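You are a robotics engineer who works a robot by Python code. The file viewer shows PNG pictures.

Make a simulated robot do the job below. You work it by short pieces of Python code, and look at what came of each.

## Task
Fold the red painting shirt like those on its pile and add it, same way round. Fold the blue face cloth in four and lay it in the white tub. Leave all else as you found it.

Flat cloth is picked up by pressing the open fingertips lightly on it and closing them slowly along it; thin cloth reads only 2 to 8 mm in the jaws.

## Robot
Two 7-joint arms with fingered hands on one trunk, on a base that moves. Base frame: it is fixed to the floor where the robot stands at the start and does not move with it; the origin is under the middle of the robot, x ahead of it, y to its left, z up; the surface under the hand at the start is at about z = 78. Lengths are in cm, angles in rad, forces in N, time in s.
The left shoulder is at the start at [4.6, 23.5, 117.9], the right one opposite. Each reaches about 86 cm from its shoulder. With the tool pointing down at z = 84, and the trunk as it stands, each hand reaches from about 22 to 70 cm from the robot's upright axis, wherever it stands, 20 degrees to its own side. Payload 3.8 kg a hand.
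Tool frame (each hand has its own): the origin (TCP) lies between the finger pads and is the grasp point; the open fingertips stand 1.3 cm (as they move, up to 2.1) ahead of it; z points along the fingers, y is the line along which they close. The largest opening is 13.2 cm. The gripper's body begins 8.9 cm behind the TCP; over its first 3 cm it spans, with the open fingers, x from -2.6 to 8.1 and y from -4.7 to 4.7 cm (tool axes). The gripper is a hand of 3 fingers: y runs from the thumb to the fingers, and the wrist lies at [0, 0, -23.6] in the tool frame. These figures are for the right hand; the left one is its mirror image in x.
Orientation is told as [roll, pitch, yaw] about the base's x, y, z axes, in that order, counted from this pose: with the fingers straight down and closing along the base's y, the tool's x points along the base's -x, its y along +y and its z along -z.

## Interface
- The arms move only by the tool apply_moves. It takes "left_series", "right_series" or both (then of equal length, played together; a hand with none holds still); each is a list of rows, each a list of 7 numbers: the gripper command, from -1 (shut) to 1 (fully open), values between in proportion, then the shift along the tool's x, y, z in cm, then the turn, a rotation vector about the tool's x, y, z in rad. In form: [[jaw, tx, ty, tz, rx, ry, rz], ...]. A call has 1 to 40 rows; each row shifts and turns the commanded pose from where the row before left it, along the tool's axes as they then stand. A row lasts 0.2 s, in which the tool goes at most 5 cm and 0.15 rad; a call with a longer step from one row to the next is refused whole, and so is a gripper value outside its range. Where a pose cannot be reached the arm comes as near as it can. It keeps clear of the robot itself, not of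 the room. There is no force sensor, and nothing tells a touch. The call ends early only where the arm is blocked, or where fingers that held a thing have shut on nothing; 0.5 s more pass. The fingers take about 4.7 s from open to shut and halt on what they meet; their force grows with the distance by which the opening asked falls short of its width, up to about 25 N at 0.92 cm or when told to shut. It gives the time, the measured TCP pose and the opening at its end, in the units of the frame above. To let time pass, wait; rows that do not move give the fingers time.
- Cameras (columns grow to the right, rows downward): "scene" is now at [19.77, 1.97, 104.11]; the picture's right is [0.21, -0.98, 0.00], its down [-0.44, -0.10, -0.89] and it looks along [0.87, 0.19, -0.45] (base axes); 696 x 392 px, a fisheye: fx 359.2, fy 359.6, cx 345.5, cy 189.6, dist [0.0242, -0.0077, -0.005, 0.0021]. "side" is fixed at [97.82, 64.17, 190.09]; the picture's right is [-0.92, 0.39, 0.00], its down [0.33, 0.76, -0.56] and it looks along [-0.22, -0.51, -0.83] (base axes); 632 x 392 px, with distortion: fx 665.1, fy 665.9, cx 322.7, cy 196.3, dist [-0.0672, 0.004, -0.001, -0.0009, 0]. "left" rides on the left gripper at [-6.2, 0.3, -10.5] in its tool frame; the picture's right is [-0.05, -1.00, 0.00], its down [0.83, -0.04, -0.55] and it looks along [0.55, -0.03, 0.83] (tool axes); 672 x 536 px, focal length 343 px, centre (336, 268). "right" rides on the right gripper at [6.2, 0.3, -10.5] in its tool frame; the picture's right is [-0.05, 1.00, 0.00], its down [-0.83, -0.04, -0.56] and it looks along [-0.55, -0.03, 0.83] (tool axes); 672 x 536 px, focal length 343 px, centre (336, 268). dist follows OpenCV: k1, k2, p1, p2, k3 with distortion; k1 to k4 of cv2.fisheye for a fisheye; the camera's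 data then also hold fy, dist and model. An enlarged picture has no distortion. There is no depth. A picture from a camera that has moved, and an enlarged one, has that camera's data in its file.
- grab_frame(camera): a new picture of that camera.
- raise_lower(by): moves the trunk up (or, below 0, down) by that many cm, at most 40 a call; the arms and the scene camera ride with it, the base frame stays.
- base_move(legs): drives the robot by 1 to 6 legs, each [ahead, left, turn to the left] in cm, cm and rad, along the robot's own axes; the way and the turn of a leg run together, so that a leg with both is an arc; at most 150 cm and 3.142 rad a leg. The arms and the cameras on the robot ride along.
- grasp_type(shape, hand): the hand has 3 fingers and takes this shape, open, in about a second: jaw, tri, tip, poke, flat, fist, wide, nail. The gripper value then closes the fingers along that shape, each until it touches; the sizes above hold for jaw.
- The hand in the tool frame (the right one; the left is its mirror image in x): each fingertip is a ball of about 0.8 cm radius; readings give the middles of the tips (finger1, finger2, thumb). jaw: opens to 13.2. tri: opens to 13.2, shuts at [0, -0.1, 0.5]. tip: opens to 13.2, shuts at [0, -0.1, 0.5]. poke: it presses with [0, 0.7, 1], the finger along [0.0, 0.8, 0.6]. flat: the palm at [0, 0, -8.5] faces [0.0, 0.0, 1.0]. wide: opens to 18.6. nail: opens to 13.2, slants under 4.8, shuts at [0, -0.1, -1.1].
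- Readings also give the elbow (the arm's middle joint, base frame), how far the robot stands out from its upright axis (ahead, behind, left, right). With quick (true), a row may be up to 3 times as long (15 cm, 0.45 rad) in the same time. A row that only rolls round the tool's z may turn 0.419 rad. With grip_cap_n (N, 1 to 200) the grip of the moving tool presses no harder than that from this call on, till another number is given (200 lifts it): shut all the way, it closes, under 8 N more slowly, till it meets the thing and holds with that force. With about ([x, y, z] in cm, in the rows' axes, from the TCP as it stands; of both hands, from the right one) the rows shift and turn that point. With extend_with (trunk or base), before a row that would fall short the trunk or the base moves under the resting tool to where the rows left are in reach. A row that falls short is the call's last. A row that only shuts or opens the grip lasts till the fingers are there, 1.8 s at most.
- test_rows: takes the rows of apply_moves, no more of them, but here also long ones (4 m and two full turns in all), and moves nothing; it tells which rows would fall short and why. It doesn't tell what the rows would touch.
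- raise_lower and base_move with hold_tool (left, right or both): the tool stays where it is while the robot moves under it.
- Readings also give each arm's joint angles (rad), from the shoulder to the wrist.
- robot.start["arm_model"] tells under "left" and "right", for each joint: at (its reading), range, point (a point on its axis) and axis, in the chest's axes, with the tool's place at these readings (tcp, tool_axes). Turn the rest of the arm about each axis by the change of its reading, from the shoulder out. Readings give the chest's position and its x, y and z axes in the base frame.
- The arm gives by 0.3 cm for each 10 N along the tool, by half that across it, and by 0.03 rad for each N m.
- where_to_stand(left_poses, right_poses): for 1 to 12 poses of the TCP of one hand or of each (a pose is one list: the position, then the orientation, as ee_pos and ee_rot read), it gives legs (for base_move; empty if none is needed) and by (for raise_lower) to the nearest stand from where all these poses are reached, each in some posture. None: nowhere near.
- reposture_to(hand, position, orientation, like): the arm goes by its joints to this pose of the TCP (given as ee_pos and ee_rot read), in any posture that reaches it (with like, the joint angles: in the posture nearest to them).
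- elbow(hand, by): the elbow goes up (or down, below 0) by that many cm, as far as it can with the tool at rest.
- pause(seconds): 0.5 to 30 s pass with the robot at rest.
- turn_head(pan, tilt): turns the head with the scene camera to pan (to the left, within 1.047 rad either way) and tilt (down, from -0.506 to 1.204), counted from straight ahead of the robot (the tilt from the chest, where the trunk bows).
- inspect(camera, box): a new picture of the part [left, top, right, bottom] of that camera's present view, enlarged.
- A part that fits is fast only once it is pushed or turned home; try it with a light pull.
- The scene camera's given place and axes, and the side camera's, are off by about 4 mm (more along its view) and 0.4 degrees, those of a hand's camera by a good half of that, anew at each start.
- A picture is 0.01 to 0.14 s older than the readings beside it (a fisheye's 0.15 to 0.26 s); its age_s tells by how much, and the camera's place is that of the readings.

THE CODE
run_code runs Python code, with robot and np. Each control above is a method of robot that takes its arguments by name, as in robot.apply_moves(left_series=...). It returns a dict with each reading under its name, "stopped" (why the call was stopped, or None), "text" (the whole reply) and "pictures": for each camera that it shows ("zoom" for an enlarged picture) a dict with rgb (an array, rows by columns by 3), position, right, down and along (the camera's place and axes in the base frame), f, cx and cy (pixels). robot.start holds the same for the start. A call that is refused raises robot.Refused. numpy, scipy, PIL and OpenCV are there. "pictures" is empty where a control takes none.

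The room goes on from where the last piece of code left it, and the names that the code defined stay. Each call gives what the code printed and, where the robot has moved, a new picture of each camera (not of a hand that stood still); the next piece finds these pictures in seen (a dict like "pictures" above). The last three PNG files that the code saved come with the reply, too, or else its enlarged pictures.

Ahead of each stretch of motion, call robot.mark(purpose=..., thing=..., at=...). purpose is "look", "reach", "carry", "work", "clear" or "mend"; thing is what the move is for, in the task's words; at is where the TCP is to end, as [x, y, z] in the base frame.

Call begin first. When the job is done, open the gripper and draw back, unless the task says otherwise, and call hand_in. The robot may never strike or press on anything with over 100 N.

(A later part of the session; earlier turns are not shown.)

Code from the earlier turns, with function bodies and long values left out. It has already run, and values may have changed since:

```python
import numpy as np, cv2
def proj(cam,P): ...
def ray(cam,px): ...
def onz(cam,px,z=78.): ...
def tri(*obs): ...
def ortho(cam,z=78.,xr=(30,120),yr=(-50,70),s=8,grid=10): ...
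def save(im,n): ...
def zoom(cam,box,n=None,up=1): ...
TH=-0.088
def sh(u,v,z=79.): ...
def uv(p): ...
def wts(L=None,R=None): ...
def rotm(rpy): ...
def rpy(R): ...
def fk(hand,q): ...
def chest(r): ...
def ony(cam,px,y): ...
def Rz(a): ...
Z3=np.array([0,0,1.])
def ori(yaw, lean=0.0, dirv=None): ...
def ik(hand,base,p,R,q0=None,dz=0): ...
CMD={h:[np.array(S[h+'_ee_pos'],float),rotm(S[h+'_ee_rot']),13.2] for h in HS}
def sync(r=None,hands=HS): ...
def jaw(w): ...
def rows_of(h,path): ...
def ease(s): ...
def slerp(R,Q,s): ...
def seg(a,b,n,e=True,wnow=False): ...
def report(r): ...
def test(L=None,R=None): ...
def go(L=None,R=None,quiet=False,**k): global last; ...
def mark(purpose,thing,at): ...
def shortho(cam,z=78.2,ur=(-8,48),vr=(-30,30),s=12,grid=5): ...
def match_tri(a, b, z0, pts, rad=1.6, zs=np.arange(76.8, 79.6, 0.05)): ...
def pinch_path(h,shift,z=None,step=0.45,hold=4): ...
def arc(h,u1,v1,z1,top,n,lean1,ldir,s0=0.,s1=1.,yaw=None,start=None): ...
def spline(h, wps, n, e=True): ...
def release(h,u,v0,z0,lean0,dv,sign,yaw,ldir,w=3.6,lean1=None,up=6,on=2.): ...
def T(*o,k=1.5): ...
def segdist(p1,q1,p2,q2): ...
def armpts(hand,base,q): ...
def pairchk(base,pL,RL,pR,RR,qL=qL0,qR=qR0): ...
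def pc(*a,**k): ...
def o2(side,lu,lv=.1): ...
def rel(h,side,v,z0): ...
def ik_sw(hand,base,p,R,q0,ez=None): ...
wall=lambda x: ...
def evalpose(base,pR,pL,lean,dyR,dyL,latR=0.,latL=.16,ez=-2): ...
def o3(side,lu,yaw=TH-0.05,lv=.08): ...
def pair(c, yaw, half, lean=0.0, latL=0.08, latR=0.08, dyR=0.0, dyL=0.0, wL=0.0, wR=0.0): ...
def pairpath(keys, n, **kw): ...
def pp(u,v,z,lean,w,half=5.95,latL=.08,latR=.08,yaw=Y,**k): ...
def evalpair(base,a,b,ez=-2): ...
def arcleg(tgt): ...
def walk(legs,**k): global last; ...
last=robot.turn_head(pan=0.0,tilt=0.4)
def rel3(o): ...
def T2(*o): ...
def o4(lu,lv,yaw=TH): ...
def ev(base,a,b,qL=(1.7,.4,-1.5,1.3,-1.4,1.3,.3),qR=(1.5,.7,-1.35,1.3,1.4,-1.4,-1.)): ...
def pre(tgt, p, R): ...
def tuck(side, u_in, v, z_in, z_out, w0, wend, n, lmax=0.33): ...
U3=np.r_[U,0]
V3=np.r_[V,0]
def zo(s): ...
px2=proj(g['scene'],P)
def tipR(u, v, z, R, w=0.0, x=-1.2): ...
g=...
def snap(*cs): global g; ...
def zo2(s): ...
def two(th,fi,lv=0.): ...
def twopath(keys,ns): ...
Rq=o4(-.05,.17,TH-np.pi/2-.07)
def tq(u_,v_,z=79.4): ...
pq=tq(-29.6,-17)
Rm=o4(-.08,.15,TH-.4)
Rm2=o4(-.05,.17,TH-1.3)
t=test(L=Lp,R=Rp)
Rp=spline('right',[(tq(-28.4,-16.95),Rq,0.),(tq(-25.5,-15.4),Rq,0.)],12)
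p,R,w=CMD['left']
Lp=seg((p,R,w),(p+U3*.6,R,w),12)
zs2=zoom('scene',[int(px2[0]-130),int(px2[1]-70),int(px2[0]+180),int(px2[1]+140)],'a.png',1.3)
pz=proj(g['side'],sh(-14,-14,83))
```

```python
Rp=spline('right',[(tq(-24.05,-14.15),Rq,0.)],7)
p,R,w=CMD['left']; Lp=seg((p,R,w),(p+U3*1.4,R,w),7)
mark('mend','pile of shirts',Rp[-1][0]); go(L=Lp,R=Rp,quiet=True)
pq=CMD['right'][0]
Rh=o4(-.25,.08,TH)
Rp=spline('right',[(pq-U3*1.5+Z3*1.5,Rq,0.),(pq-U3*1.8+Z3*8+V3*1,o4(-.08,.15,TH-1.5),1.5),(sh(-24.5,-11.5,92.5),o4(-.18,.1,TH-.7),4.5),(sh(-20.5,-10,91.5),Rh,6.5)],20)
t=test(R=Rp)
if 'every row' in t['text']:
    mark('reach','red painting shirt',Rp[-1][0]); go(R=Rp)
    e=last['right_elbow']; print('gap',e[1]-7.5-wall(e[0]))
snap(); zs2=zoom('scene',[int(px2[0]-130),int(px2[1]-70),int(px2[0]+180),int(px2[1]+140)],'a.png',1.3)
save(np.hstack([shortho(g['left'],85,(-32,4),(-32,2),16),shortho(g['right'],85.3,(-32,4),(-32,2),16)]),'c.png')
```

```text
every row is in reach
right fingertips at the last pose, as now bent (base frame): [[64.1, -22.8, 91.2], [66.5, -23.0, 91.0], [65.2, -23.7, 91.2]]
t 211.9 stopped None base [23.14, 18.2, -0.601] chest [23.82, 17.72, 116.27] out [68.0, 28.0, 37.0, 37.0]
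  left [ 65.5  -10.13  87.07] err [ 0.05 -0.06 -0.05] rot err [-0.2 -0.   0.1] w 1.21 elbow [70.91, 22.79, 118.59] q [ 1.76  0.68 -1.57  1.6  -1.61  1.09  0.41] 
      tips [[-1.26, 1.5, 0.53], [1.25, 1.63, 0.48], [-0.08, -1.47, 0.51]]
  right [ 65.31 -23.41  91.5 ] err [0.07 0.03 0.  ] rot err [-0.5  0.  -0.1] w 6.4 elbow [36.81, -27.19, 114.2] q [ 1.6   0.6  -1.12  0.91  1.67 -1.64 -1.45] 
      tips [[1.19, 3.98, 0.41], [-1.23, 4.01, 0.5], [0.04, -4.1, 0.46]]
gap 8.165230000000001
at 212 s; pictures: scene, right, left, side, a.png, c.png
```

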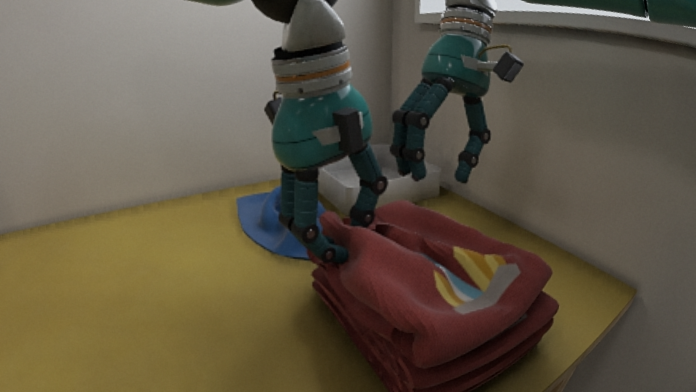

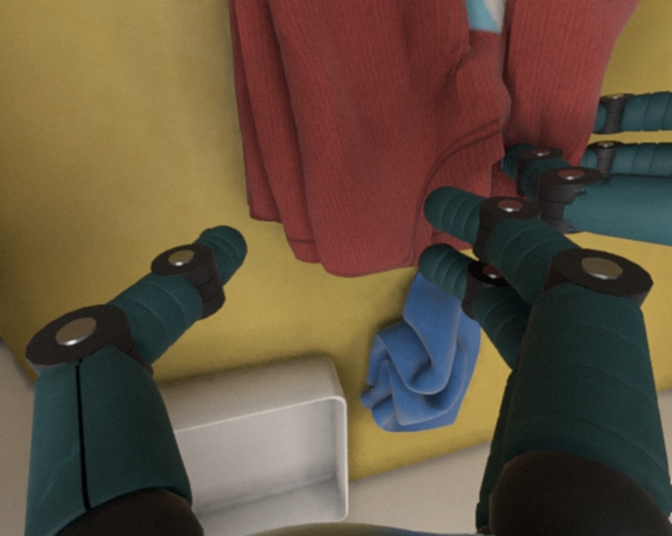

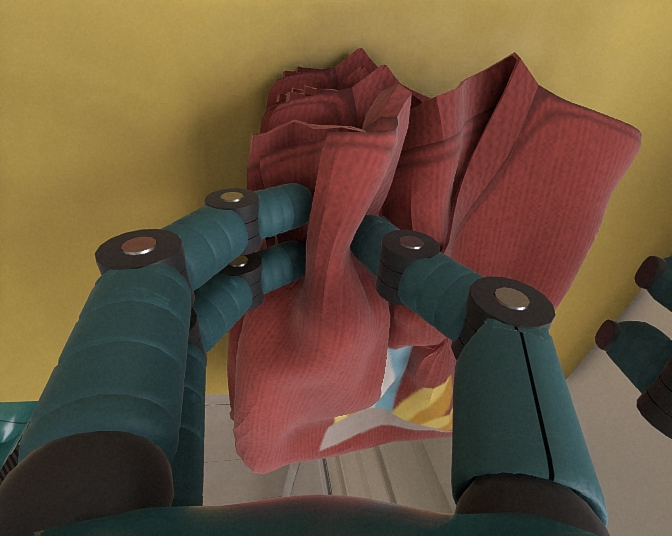

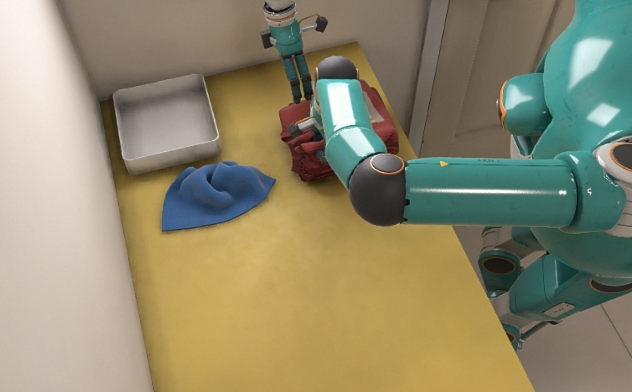

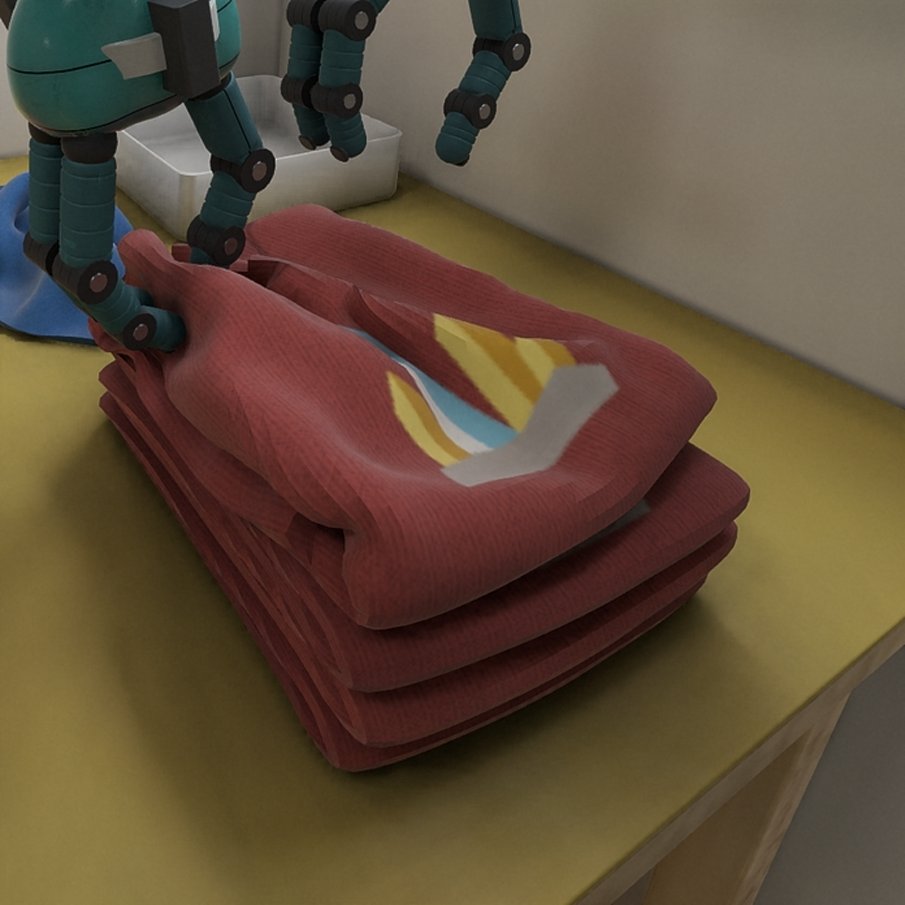

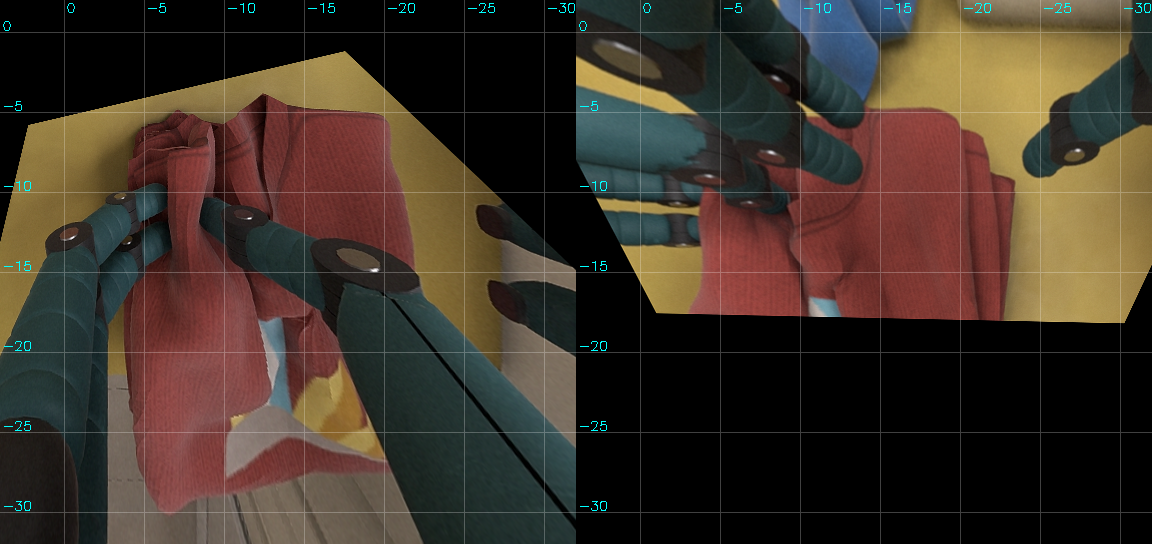

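```python
a=two((-20.0,-8.3,85.3),(-14.8,-8.0,85.55))
Rp=spline('right',[(a[0]+Z3*2.5,a[1],a[2]+.3),a],9)
p,R,w=CMD['left']; Lp=seg((p,R,w),(p+U3*.9,R,w),9)
cl=twopath([[-20.0,-8.3,85.3,-14.8,-8.0,85.55],[-16.5,-8.1,85.4,-14.8,-8.0,85.5]],[8])
t=test(L=Lp+Lp[-1:]*8,R=Rp+cl)
if 'every row' in t['text']:
    mark('reach','red painting shirt',a[0]); go(L=Lp,R=Rp)
    snap(); zs=zoom('scene',[int(px2[0]-100),int(px2[1]-70),int(px2[0]+60),int(px2[1]+40)],'a.png',1.3)
```

```text
every row is in reach
left fingertips at the last pose, as now bent (base frame): [[66.6, -7.8, 86.3], [64.2, -7.9, 86.3], [65.6, -10.8, 86.9]]
right fingertips at the last pose, as now bent (base frame): [[67.0, -14.6, 85.7], [69.4, -14.9, 85.7], [67.0, -22.8, 85.3]]
t 214.1 stopped None base [23.13, 18.2, -0.601] chest [23.75, 17.77, 116.31] out [64.0, 28.0, 38.0, 35.0]
  left [65.52 -9.27 87.06] err [-0.01 -0.1  -0.06] rot err [-0.2 -0.   0.3] w 1.21 elbow [71.11, 23.61, 118.7] q [ 1.75  0.71 -1.57  1.63 -1.61  1.09  0.42] 
      tips [[-1.26, 1.5, 0.53], [1.26, 1.51, 0.54], [-0.08, -1.47, 0.51]]
  right [ 67.39 -20.48  86.2 ] err [0.04 0.06 0.33] rot err [ 0.4 -0.1 -0.1] w 3.43 elbow [37.8, -25.8, 112.5] q [ 1.58  0.54 -1.24  1.06  1.49 -1.47 -1.19] 
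      tips [[1.14, 2.5, 0.54], [-1.18, 2.61, 0.48], [-0.01, -2.52, 0.45]]
at 214 s; pictures: scene, right, left, side, a.png
```

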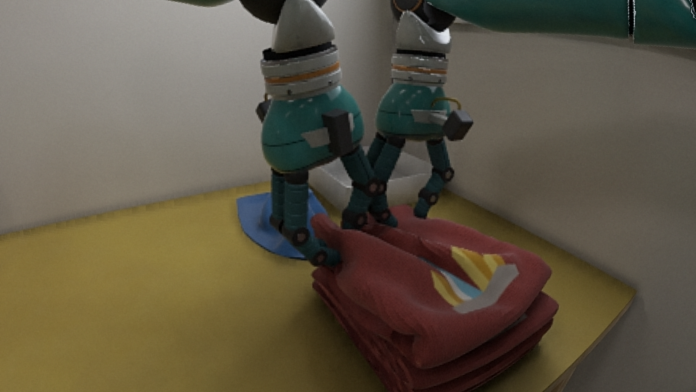

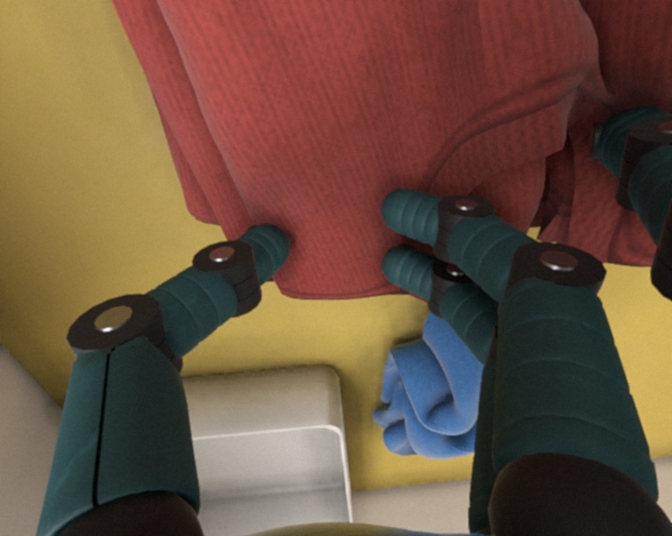

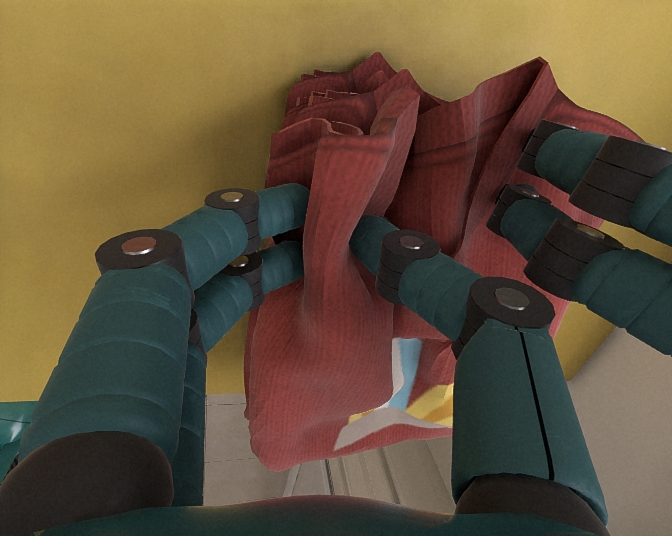

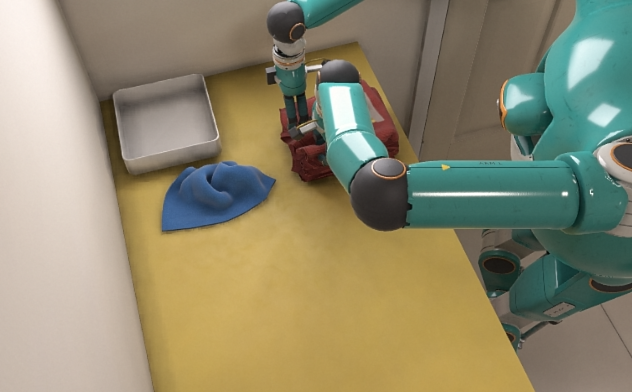

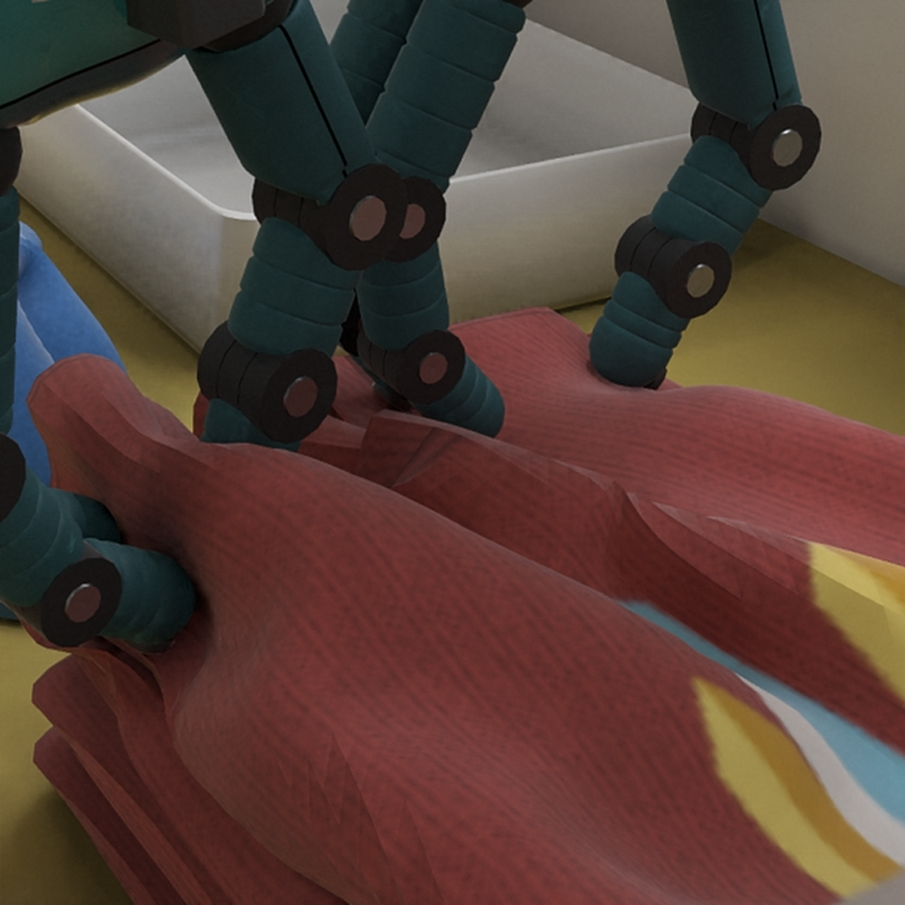

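```python
cl=twopath([[-20.0,-8.3,85.3,-14.8,-8.0,85.55],[-19.9,-8.3,85.55,-14.8,-8.0,85.65],[-17.0,-8.1,85.6,-15.3,-8.0,85.65]],[1,8])
cl=[(a_,b_,max(c_,0)) for a_,b_,c_ in cl]; cl+=cl[-1:]*2
mark('work','red painting shirt',cl[-1][0]); go(R=cl)
snap(); zs2=zoom('scene',[int(px2[0]-130),int(px2[1]-70),int(px2[0]+180),int(px2[1]+140)],'a.png',1.3)
```

```text
t 216.7 stopped None base [23.14, 18.2, -0.601] chest [23.79, 17.72, 116.3] out [63.0, 28.0, 38.0, 34.0]
  left [65.51 -9.27 87.08] err [-0.02 -0.1  -0.04] rot err [-0.2 -0.   0.3] w 1.21 elbow [71.18, 23.57, 118.71] q [ 1.75  0.71 -1.57  1.64 -1.61  1.09  0.42] 
      tips [[-1.26, 1.5, 0.53], [1.26, 1.51, 0.54], [-0.08, -1.47, 0.51]]
  right [ 67.57 -19.25  86.15] err [0.01 0.04 0.08] rot err [ 0.4  0.1 -0. ] w 1.17 elbow [38.19, -25.3, 112.51] q [ 1.58  0.52 -1.24  1.08  1.48 -1.48 -1.15] 
      tips [[1.2, 0.89, 0.23], [-1.17, 1.08, 0.27], [0.0, -0.81, 0.13]]
at 217 s; pictures: scene, right, side, a.png
```

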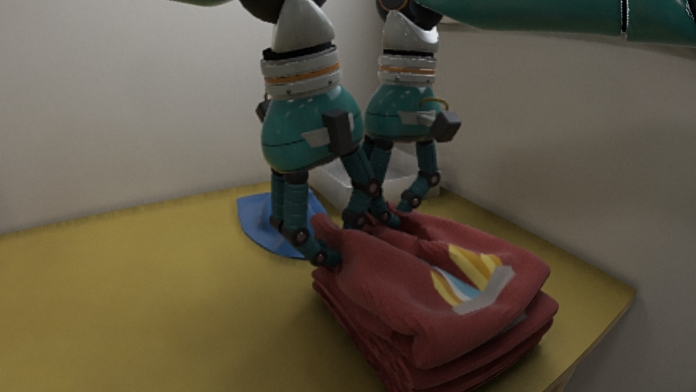

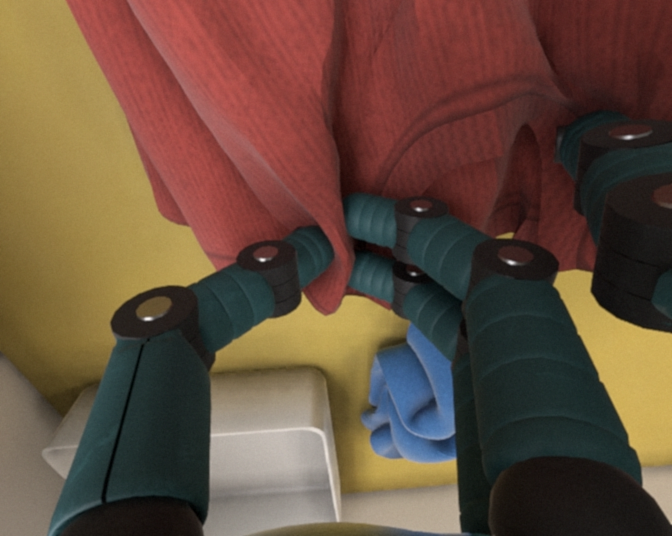

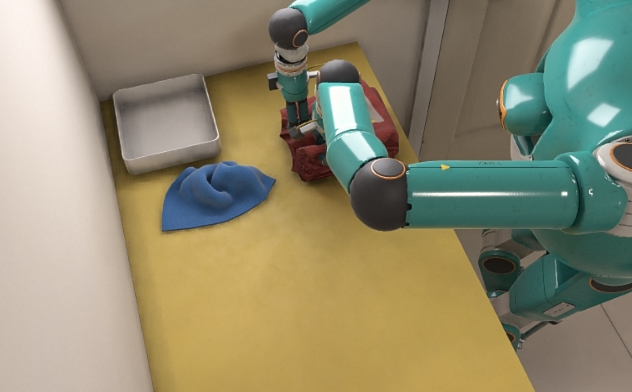

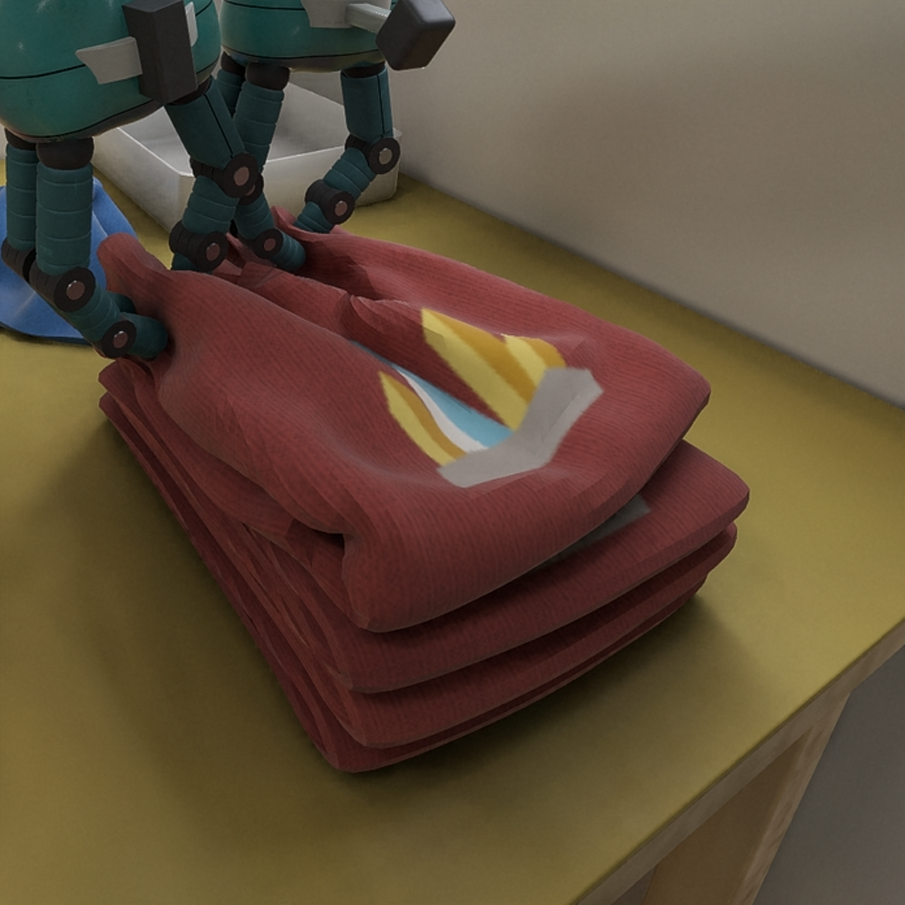

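```python
p,R,w=CMD['right']; Rr2=o4(-.15,0,TH+.03)
Rp=spline('right',[(p+Z3*1.0-U3*.2,R,0.),(p+Z3*1.1-U3*5.1-V3*2.7,Rr2,0.)],12)
p,R,w=CMD['left']; Lp=[(p,R,w)]*3+seg((p,R,w),(p-U3*2.0,R,w),9)
mark('work','red painting shirt',Rp[-1][0]); go(L=Lp,R=Rp)
snap(); zs2=zoom('scene',[int(px2[0]-130),int(px2[1]-70),int(px2[0]+180),int(px2[1]+140)],'a.png',1.3)
save(np.hstack([shortho(g['left'],85,(-32,4),(-32,2),16),shortho(g['right'],85.3,(-32,4),(-32,2),16)]),'c.png')
```

```text
t 219.5 stopped None base [23.14, 18.2, -0.601] chest [23.8, 17.73, 116.3] out [64.0, 28.0, 36.0, 40.0]
  left [ 65.44 -11.28  87.12] err [ 0.09 -0.12  0.  ] rot err [-0.2 -0.   0.1] w 1.33 elbow [70.49, 21.8, 118.39] q [ 1.76  0.65 -1.56  1.55 -1.6   1.1   0.4 ] 
      tips [[-1.26, 1.5, 0.53], [1.26, 1.51, 0.54], [0.03, -1.55, 0.35]]
  right [ 64.53 -24.05  87.25] err [0.11 0.09 0.08] rot err [-0.2 -0.2 -0.1] w 1.01 elbow [34.28, -29.01, 112.31] q [ 1.52  0.67 -1.16  1.12  1.56 -1.49 -1.37] 
      tips [[1.17, 1.01, 0.38], [-1.11, 1.03, 0.31], [0.0, -0.81, 0.13]]
at 220 s; pictures: scene, right, left, side, a.png, c.png
```

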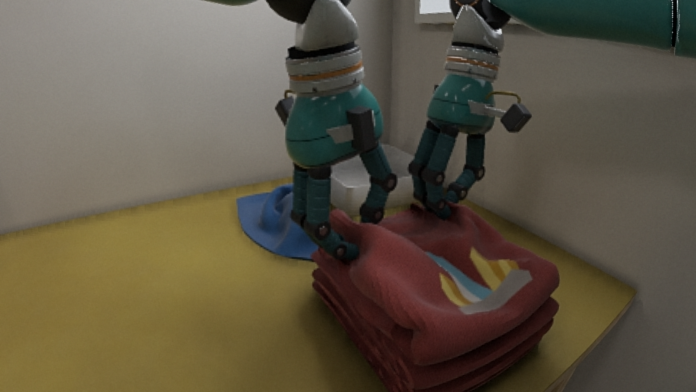

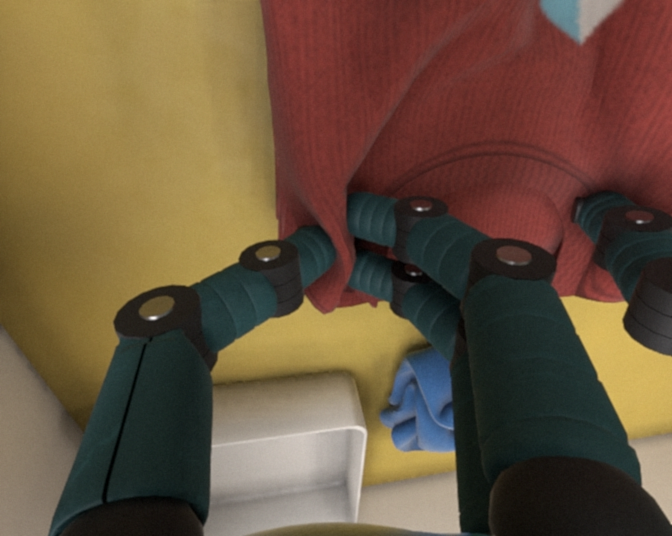

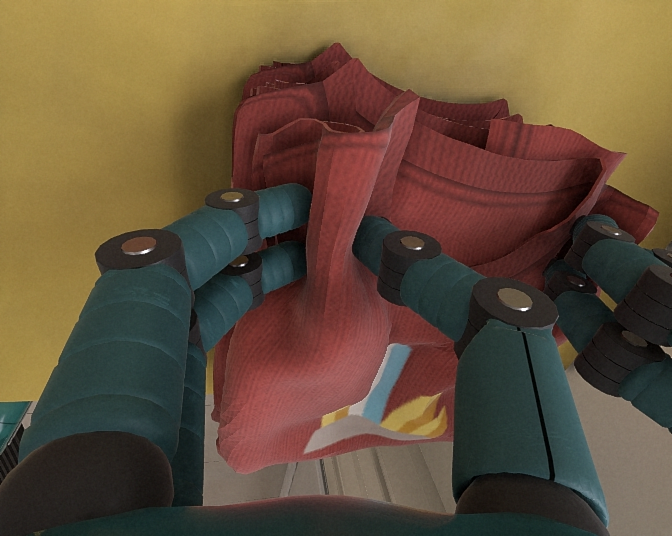

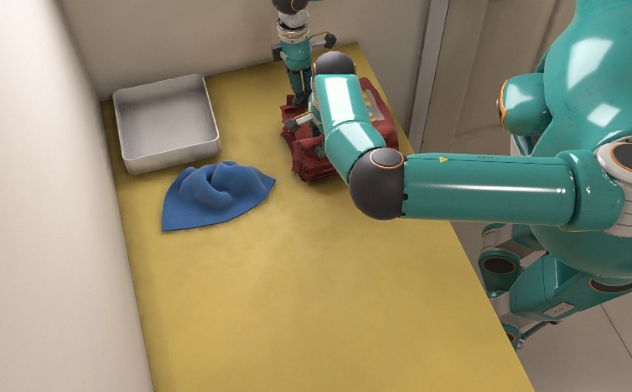

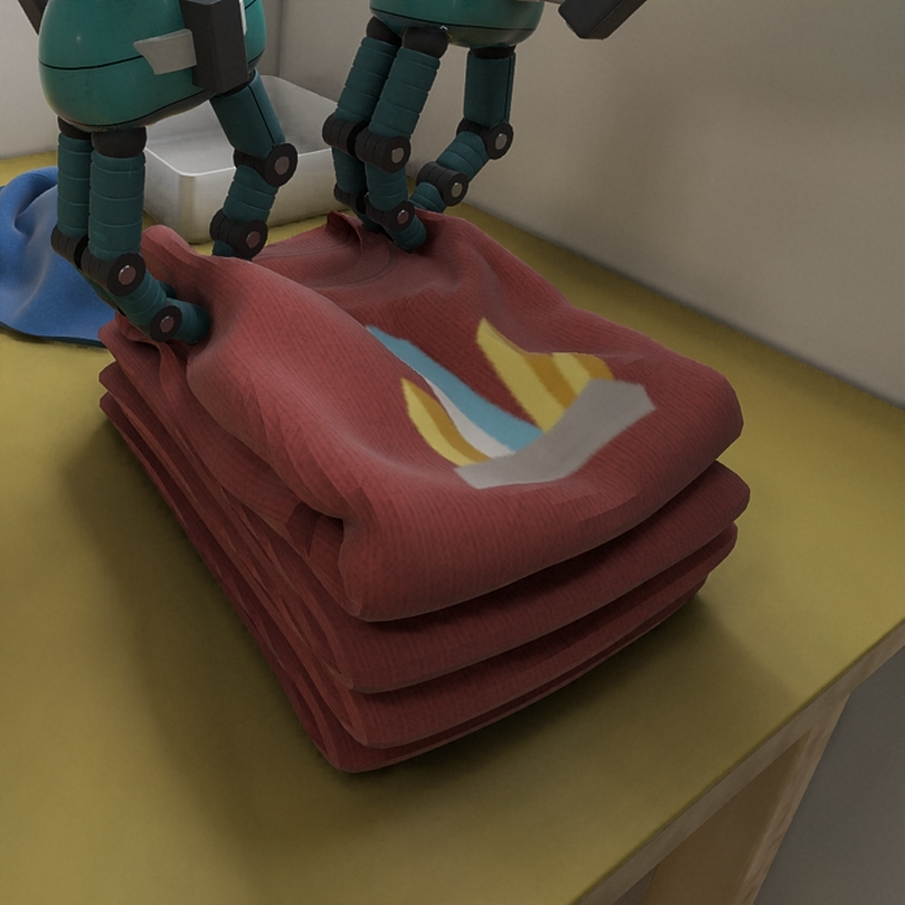

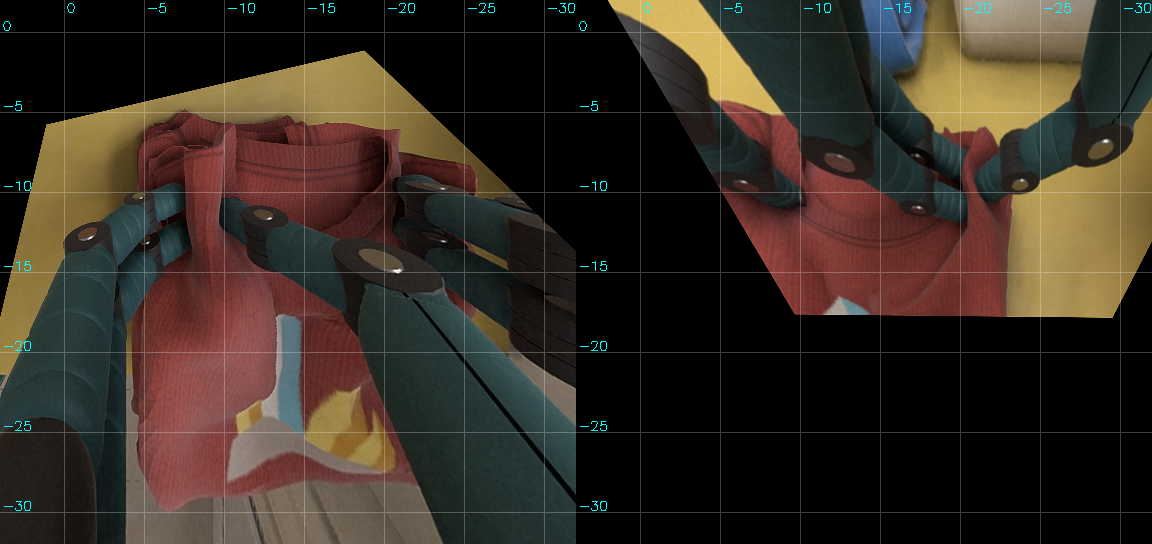

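```python
KL=[[-9.8,-10.7,86.15,-6.7,-11.1,85.75],[-9.8,-10.7,85.9,-5.3,-11.2,85.85],[-9.8,-10.7,85.85,-2.4,-11.5,85.9]]
KR=[[-20.9,-10.8,85.75,-19.1,-10.7,85.95],[-22.8,-10.8,85.6,-19.1,-10.7,85.9],[-26,-10.8,85.5,-19.1,-10.7,85.9]]
aL=two(KL[0][:3],KL[0][3:]); aR=two(KR[0][:3],KR[0][3:]); aR=(aR[0],aR[1],0.)
Lp=seg(tuple(CMD['left']),(aL[0],aL[1],1.5),5)+twopath(KL,[3,5]); Rp=seg(tuple(CMD['right']),aR,5)+twopath(KR,[3,5])
Lp+=Lp[-1:]; Rp+=Rp[-1:]
t=test(L=Lp,R=Rp)
if 'every row' in t['text']:
    mark('work','red painting shirt',Rp[-1][0]); go(L=Lp,R=Rp)
snap(); zs2=zoom('scene',[int(px2[0]-130),int(px2[1]-70),int(px2[0]+180),int(px2[1]+140)],'a.png',1.3)
save(np.hstack([shortho(g['left'],86,(-32,4),(-32,2),16),shortho(g['right'],86,(-32,4),(-32,2),16)]),'c.png')
```

```text
every row is in reach
left fingertips at the last pose, as now bent (base frame): [[66.6, -7.6, 85.8], [64.2, -7.6, 85.8], [65.5, -10.6, 85.9]]
right fingertips at the last pose, as now bent (base frame): [[63.3, -24.3, 85.8], [65.7, -24.5, 85.8], [64.3, -26.2, 86.0]]
t 223.7 stopped None base [23.14, 18.2, -0.601] chest [23.81, 17.72, 116.28] out [64.0, 28.0, 34.0, 39.0]
  left [65.46 -9.09 86.36] err [ 0.05 -0.09  0.04] rot err [-0.5 -0.2  0.3] w 5.85 elbow [69.3, 19.3, 118.29] q [ 1.78  0.57 -1.58  1.42 -1.48  1.28  0.26] 
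      tips [[-1.18, 3.64, 0.45], [1.21, 3.58, 0.52], [0.01, -3.84, 0.45]]
  right [ 64.39 -25.43  86.25] err [0.08 0.01 0.1 ] rot err [-0.2  0.  -0.4] w 5.5 elbow [34.62, -28.91, 112.71] q [ 1.54  0.67 -1.23  1.13  1.51 -1.47 -1.3 ] 
      tips [[1.24, 3.89, 0.48], [-1.18, 3.44, 0.52], [-0.02, -3.44, 0.34]]
at 224 s; pictures: scene, right, left, side, a.png, c.png
```

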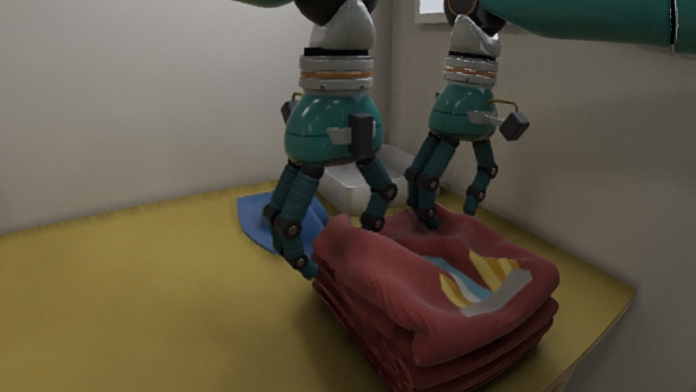

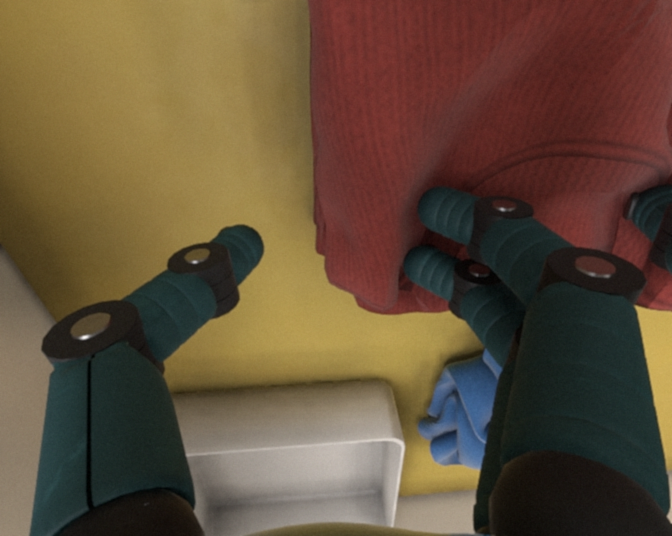

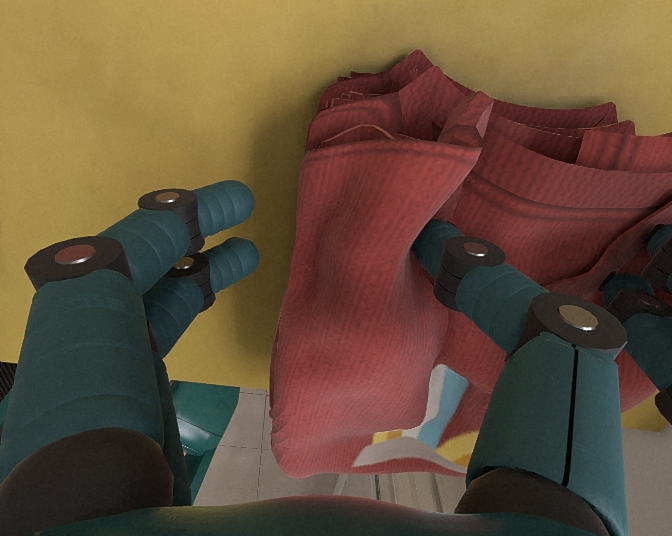

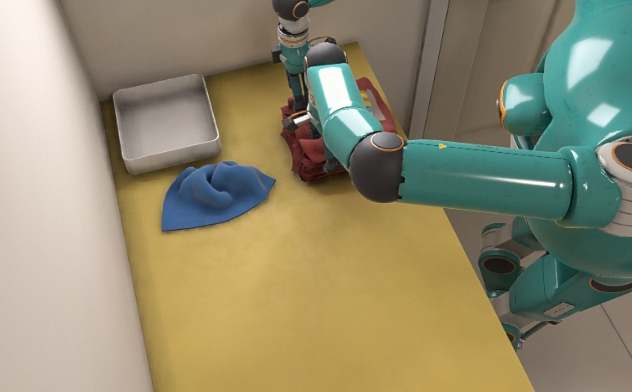

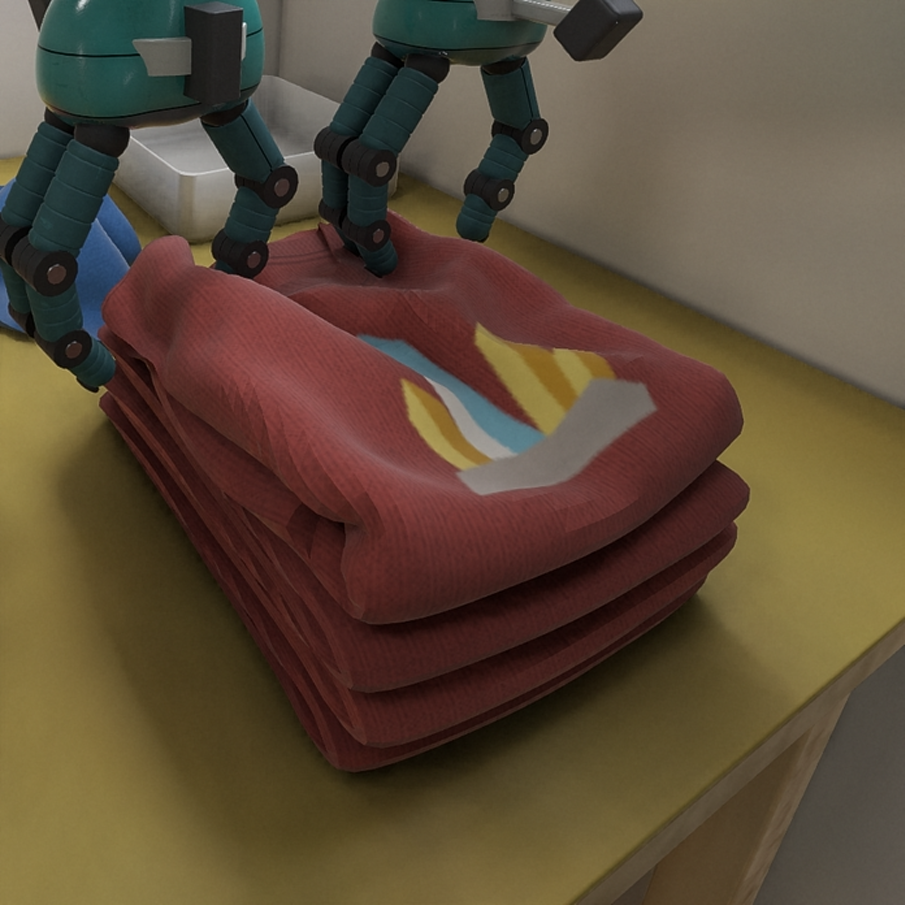

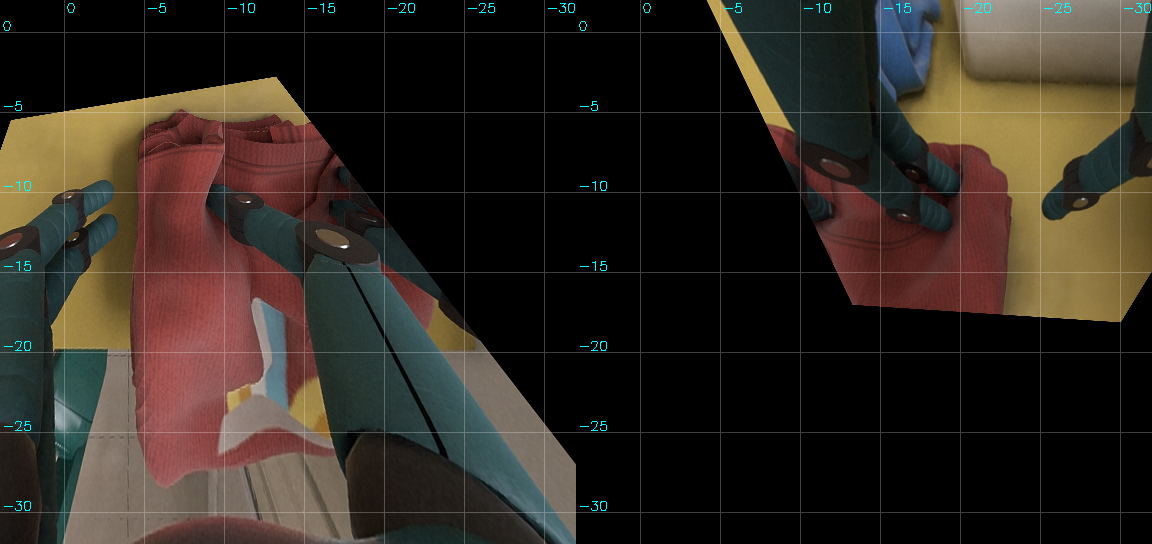

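```python
p,R,w=CMD['left']; Lp=spline('left',[(p+Z3*1.5-U3*.4,R,w),(p+Z3*5.5+U3*.6,o4(.1,0,TH+.1),w)],6)
p,R,w=CMD['right']; Rp=spline('right',[(p+Z3*1.5+U3*.2,R,w),(p+Z3*5.5,o4(-.1,0,TH),w)],6)
mark('clear','red painting shirt',Lp[-1][0]); go(L=Lp,R=Rp)
snap(); zs2=zoom('scene',[int(px2[0]-130),int(px2[1]-70),int(px2[0]+180),int(px2[1]+140)],'a.png',1.3)
save(np.hstack([shortho(g['left'],86,(-32,4),(-32,2),16),shortho(g['right'],86,(-32,4),(-32,2),16)]),'c.png')
pz=proj(g['side'],sh(-14,-14,83)); zd=zoom('side',[int(pz[0]-70),int(pz[1]-70),int(pz[0]+80),int(pz[1]+65)],'b.png',1.6)
```

```text
t 225.7 stopped None base [23.14, 18.2, -0.601] chest [23.77, 17.74, 116.35] out [65.0, 28.0, 37.0, 40.0]
  left [65.49 -8.55 91.8 ] err [ 0.03 -0.14 -0.02] rot err [-0.   0.   0.3] w 5.69 elbow [70.59, 22.69, 121.49] q [ 1.83  0.7  -1.53  1.58 -1.45  1.25  0.29] 
      tips [[-1.18, 3.64, 0.45], [1.21, 3.58, 0.52], [-0.03, -3.83, 0.35]]
  right [ 64.35 -25.42  91.64] err [ 0.04  0.02 -0.01] rot err [ 0.3  0.4 -0.5] w 5.19 elbow [34.31, -29.39, 115.01] q [ 1.59  0.71 -1.17  1.14  1.58 -1.56 -1.33] 
      tips [[1.19, 3.48, 0.5], [-1.18, 3.44, 0.52], [-0.02, -3.44, 0.34]]
at 226 s; pictures: scene, right, left, side, a.png, c.png, b.png
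```

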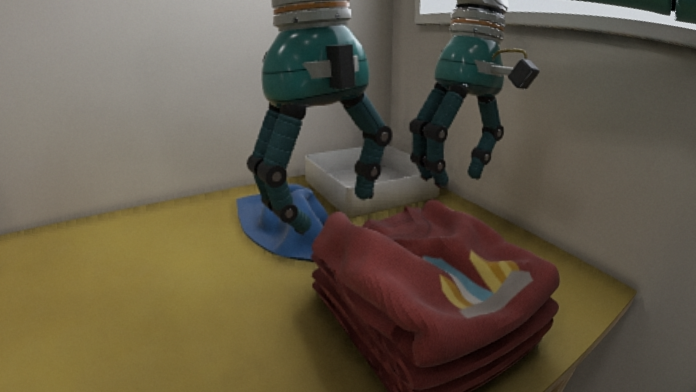

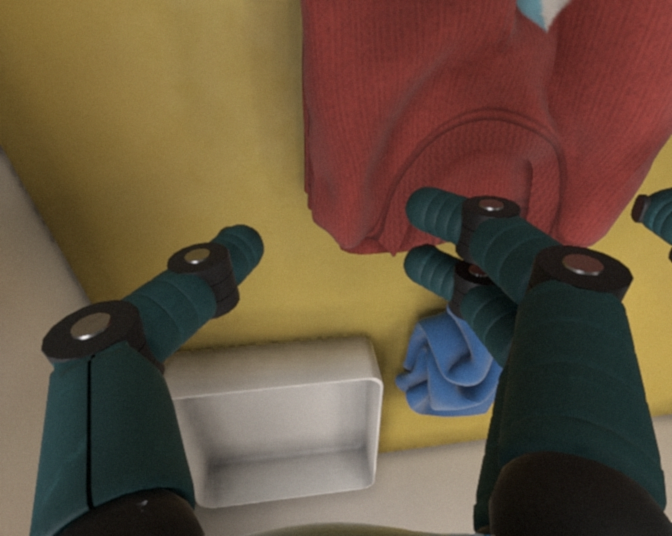

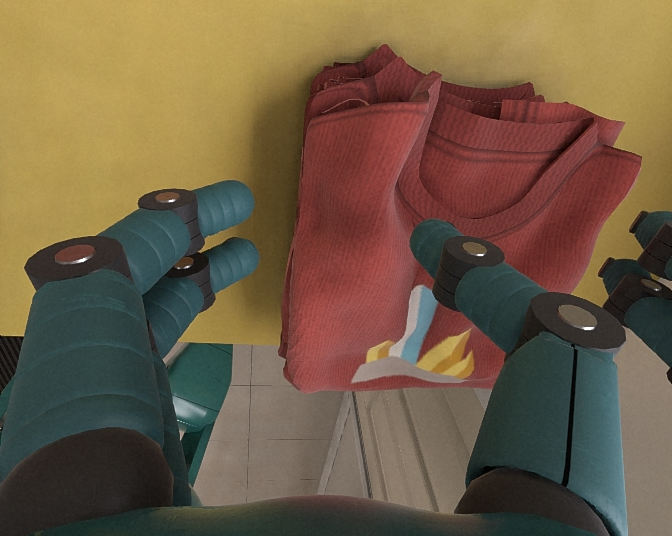

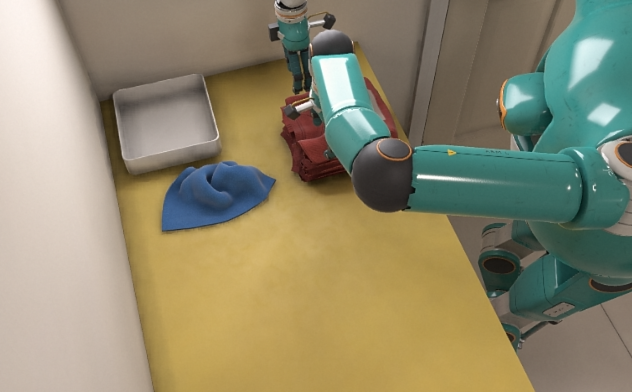

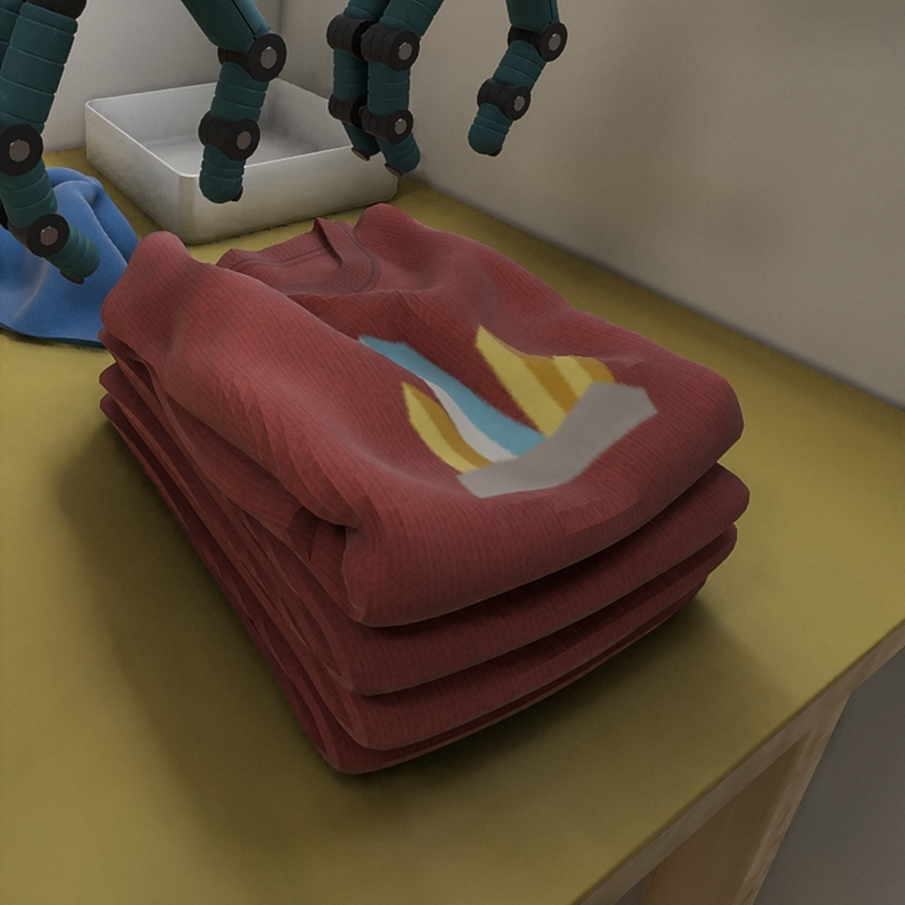

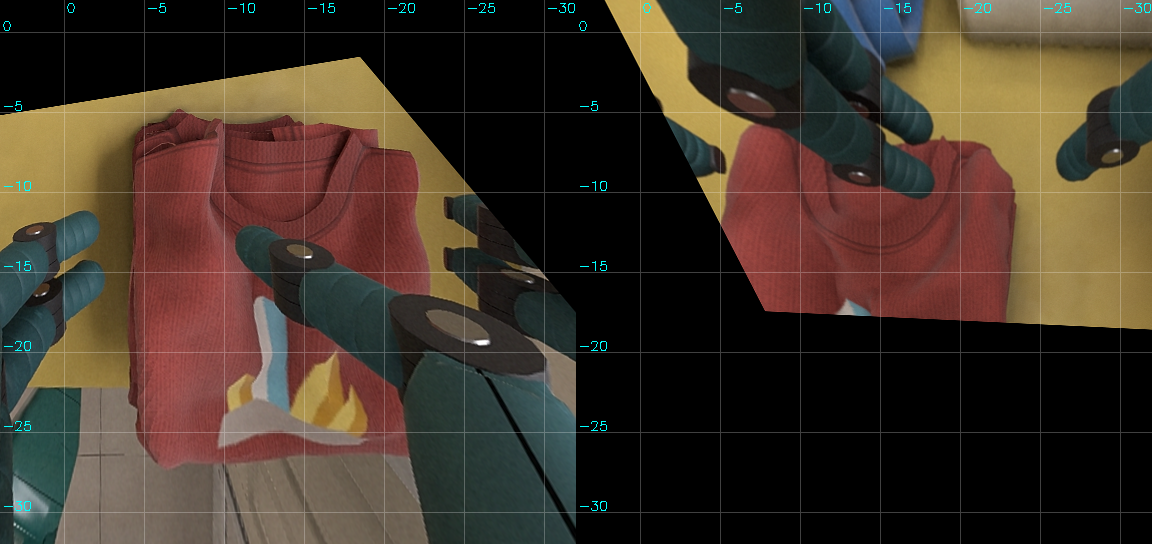

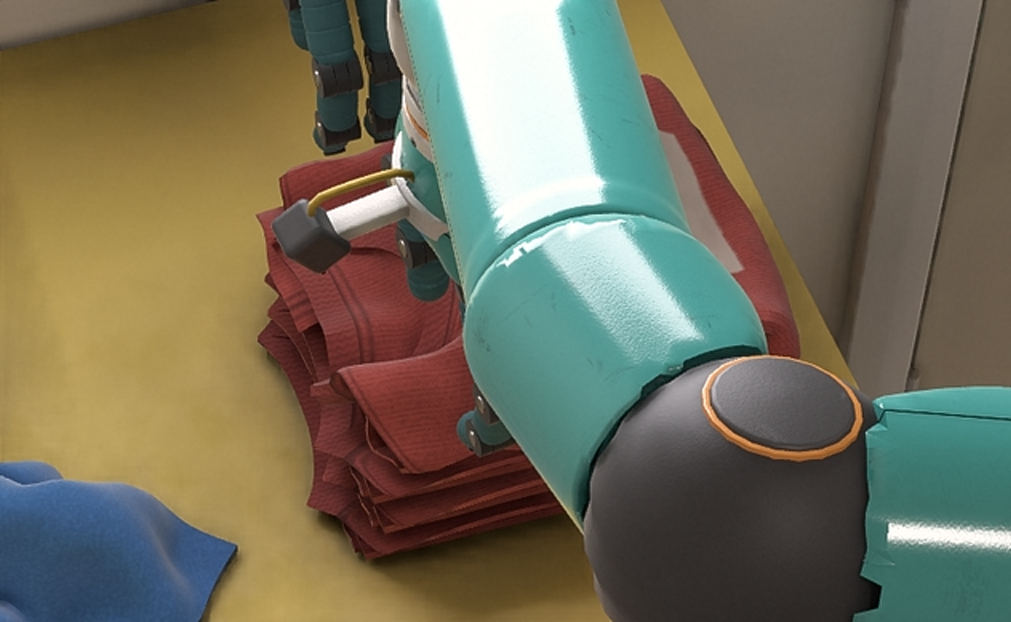

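```python
print('L apex',T2((g['left'],(428,101),1),(zs2,(160,232),1.3),(zd,(335,374),1.6)))
print('L edge',T2((g['left'],(309,123),1),(zs2,(103,308),1.3),(zd,(405,470),1.6)))
print('R apex',T2((g['left'],(640,156),1),(zs2,(385,204),1.3),(zd,(283,176),1.6)))
print('print tip',T2((g['left'],(421,286),1),(zs2,(360,338),1.3),(g['right'],(548,30),1)))
print('yellow tip',T2((g['left'],(472,328),1),(zs2,(479,326),1.3)))
print('grey L',T2((g['left'],(352,381),1),(zs2,(478,497),1.3)))
print('grey R',T2((g['left'],(465,380),1),(zs2,(657,411),1.3)))
```

```text
L apex (array([-9.54, -6.24, 87.17]), [0.41, 0.15, 0.52])
L edge (array([-5.19, -8.12, 85.26]), [0.66, 0.4, 0.57])
R apex (array([-22.63,  -7.49,  85.75]), [0.56, 0.32, 0.27])
print tip (array([-12.73, -16.79,  85.89]), [0.26, 0.26, 0.09])
yellow tip (array([-16.68, -19.36,  86.72]), [0.12, 0.12])
grey L (array([ -9.75, -25.51,  86.38]), [0.19, 0.19])
grey R (array([-18.84, -25.5 ,  86.05]), [0.07, 0.07])
at 226 s; pictures: none, as the robot has not moved
```

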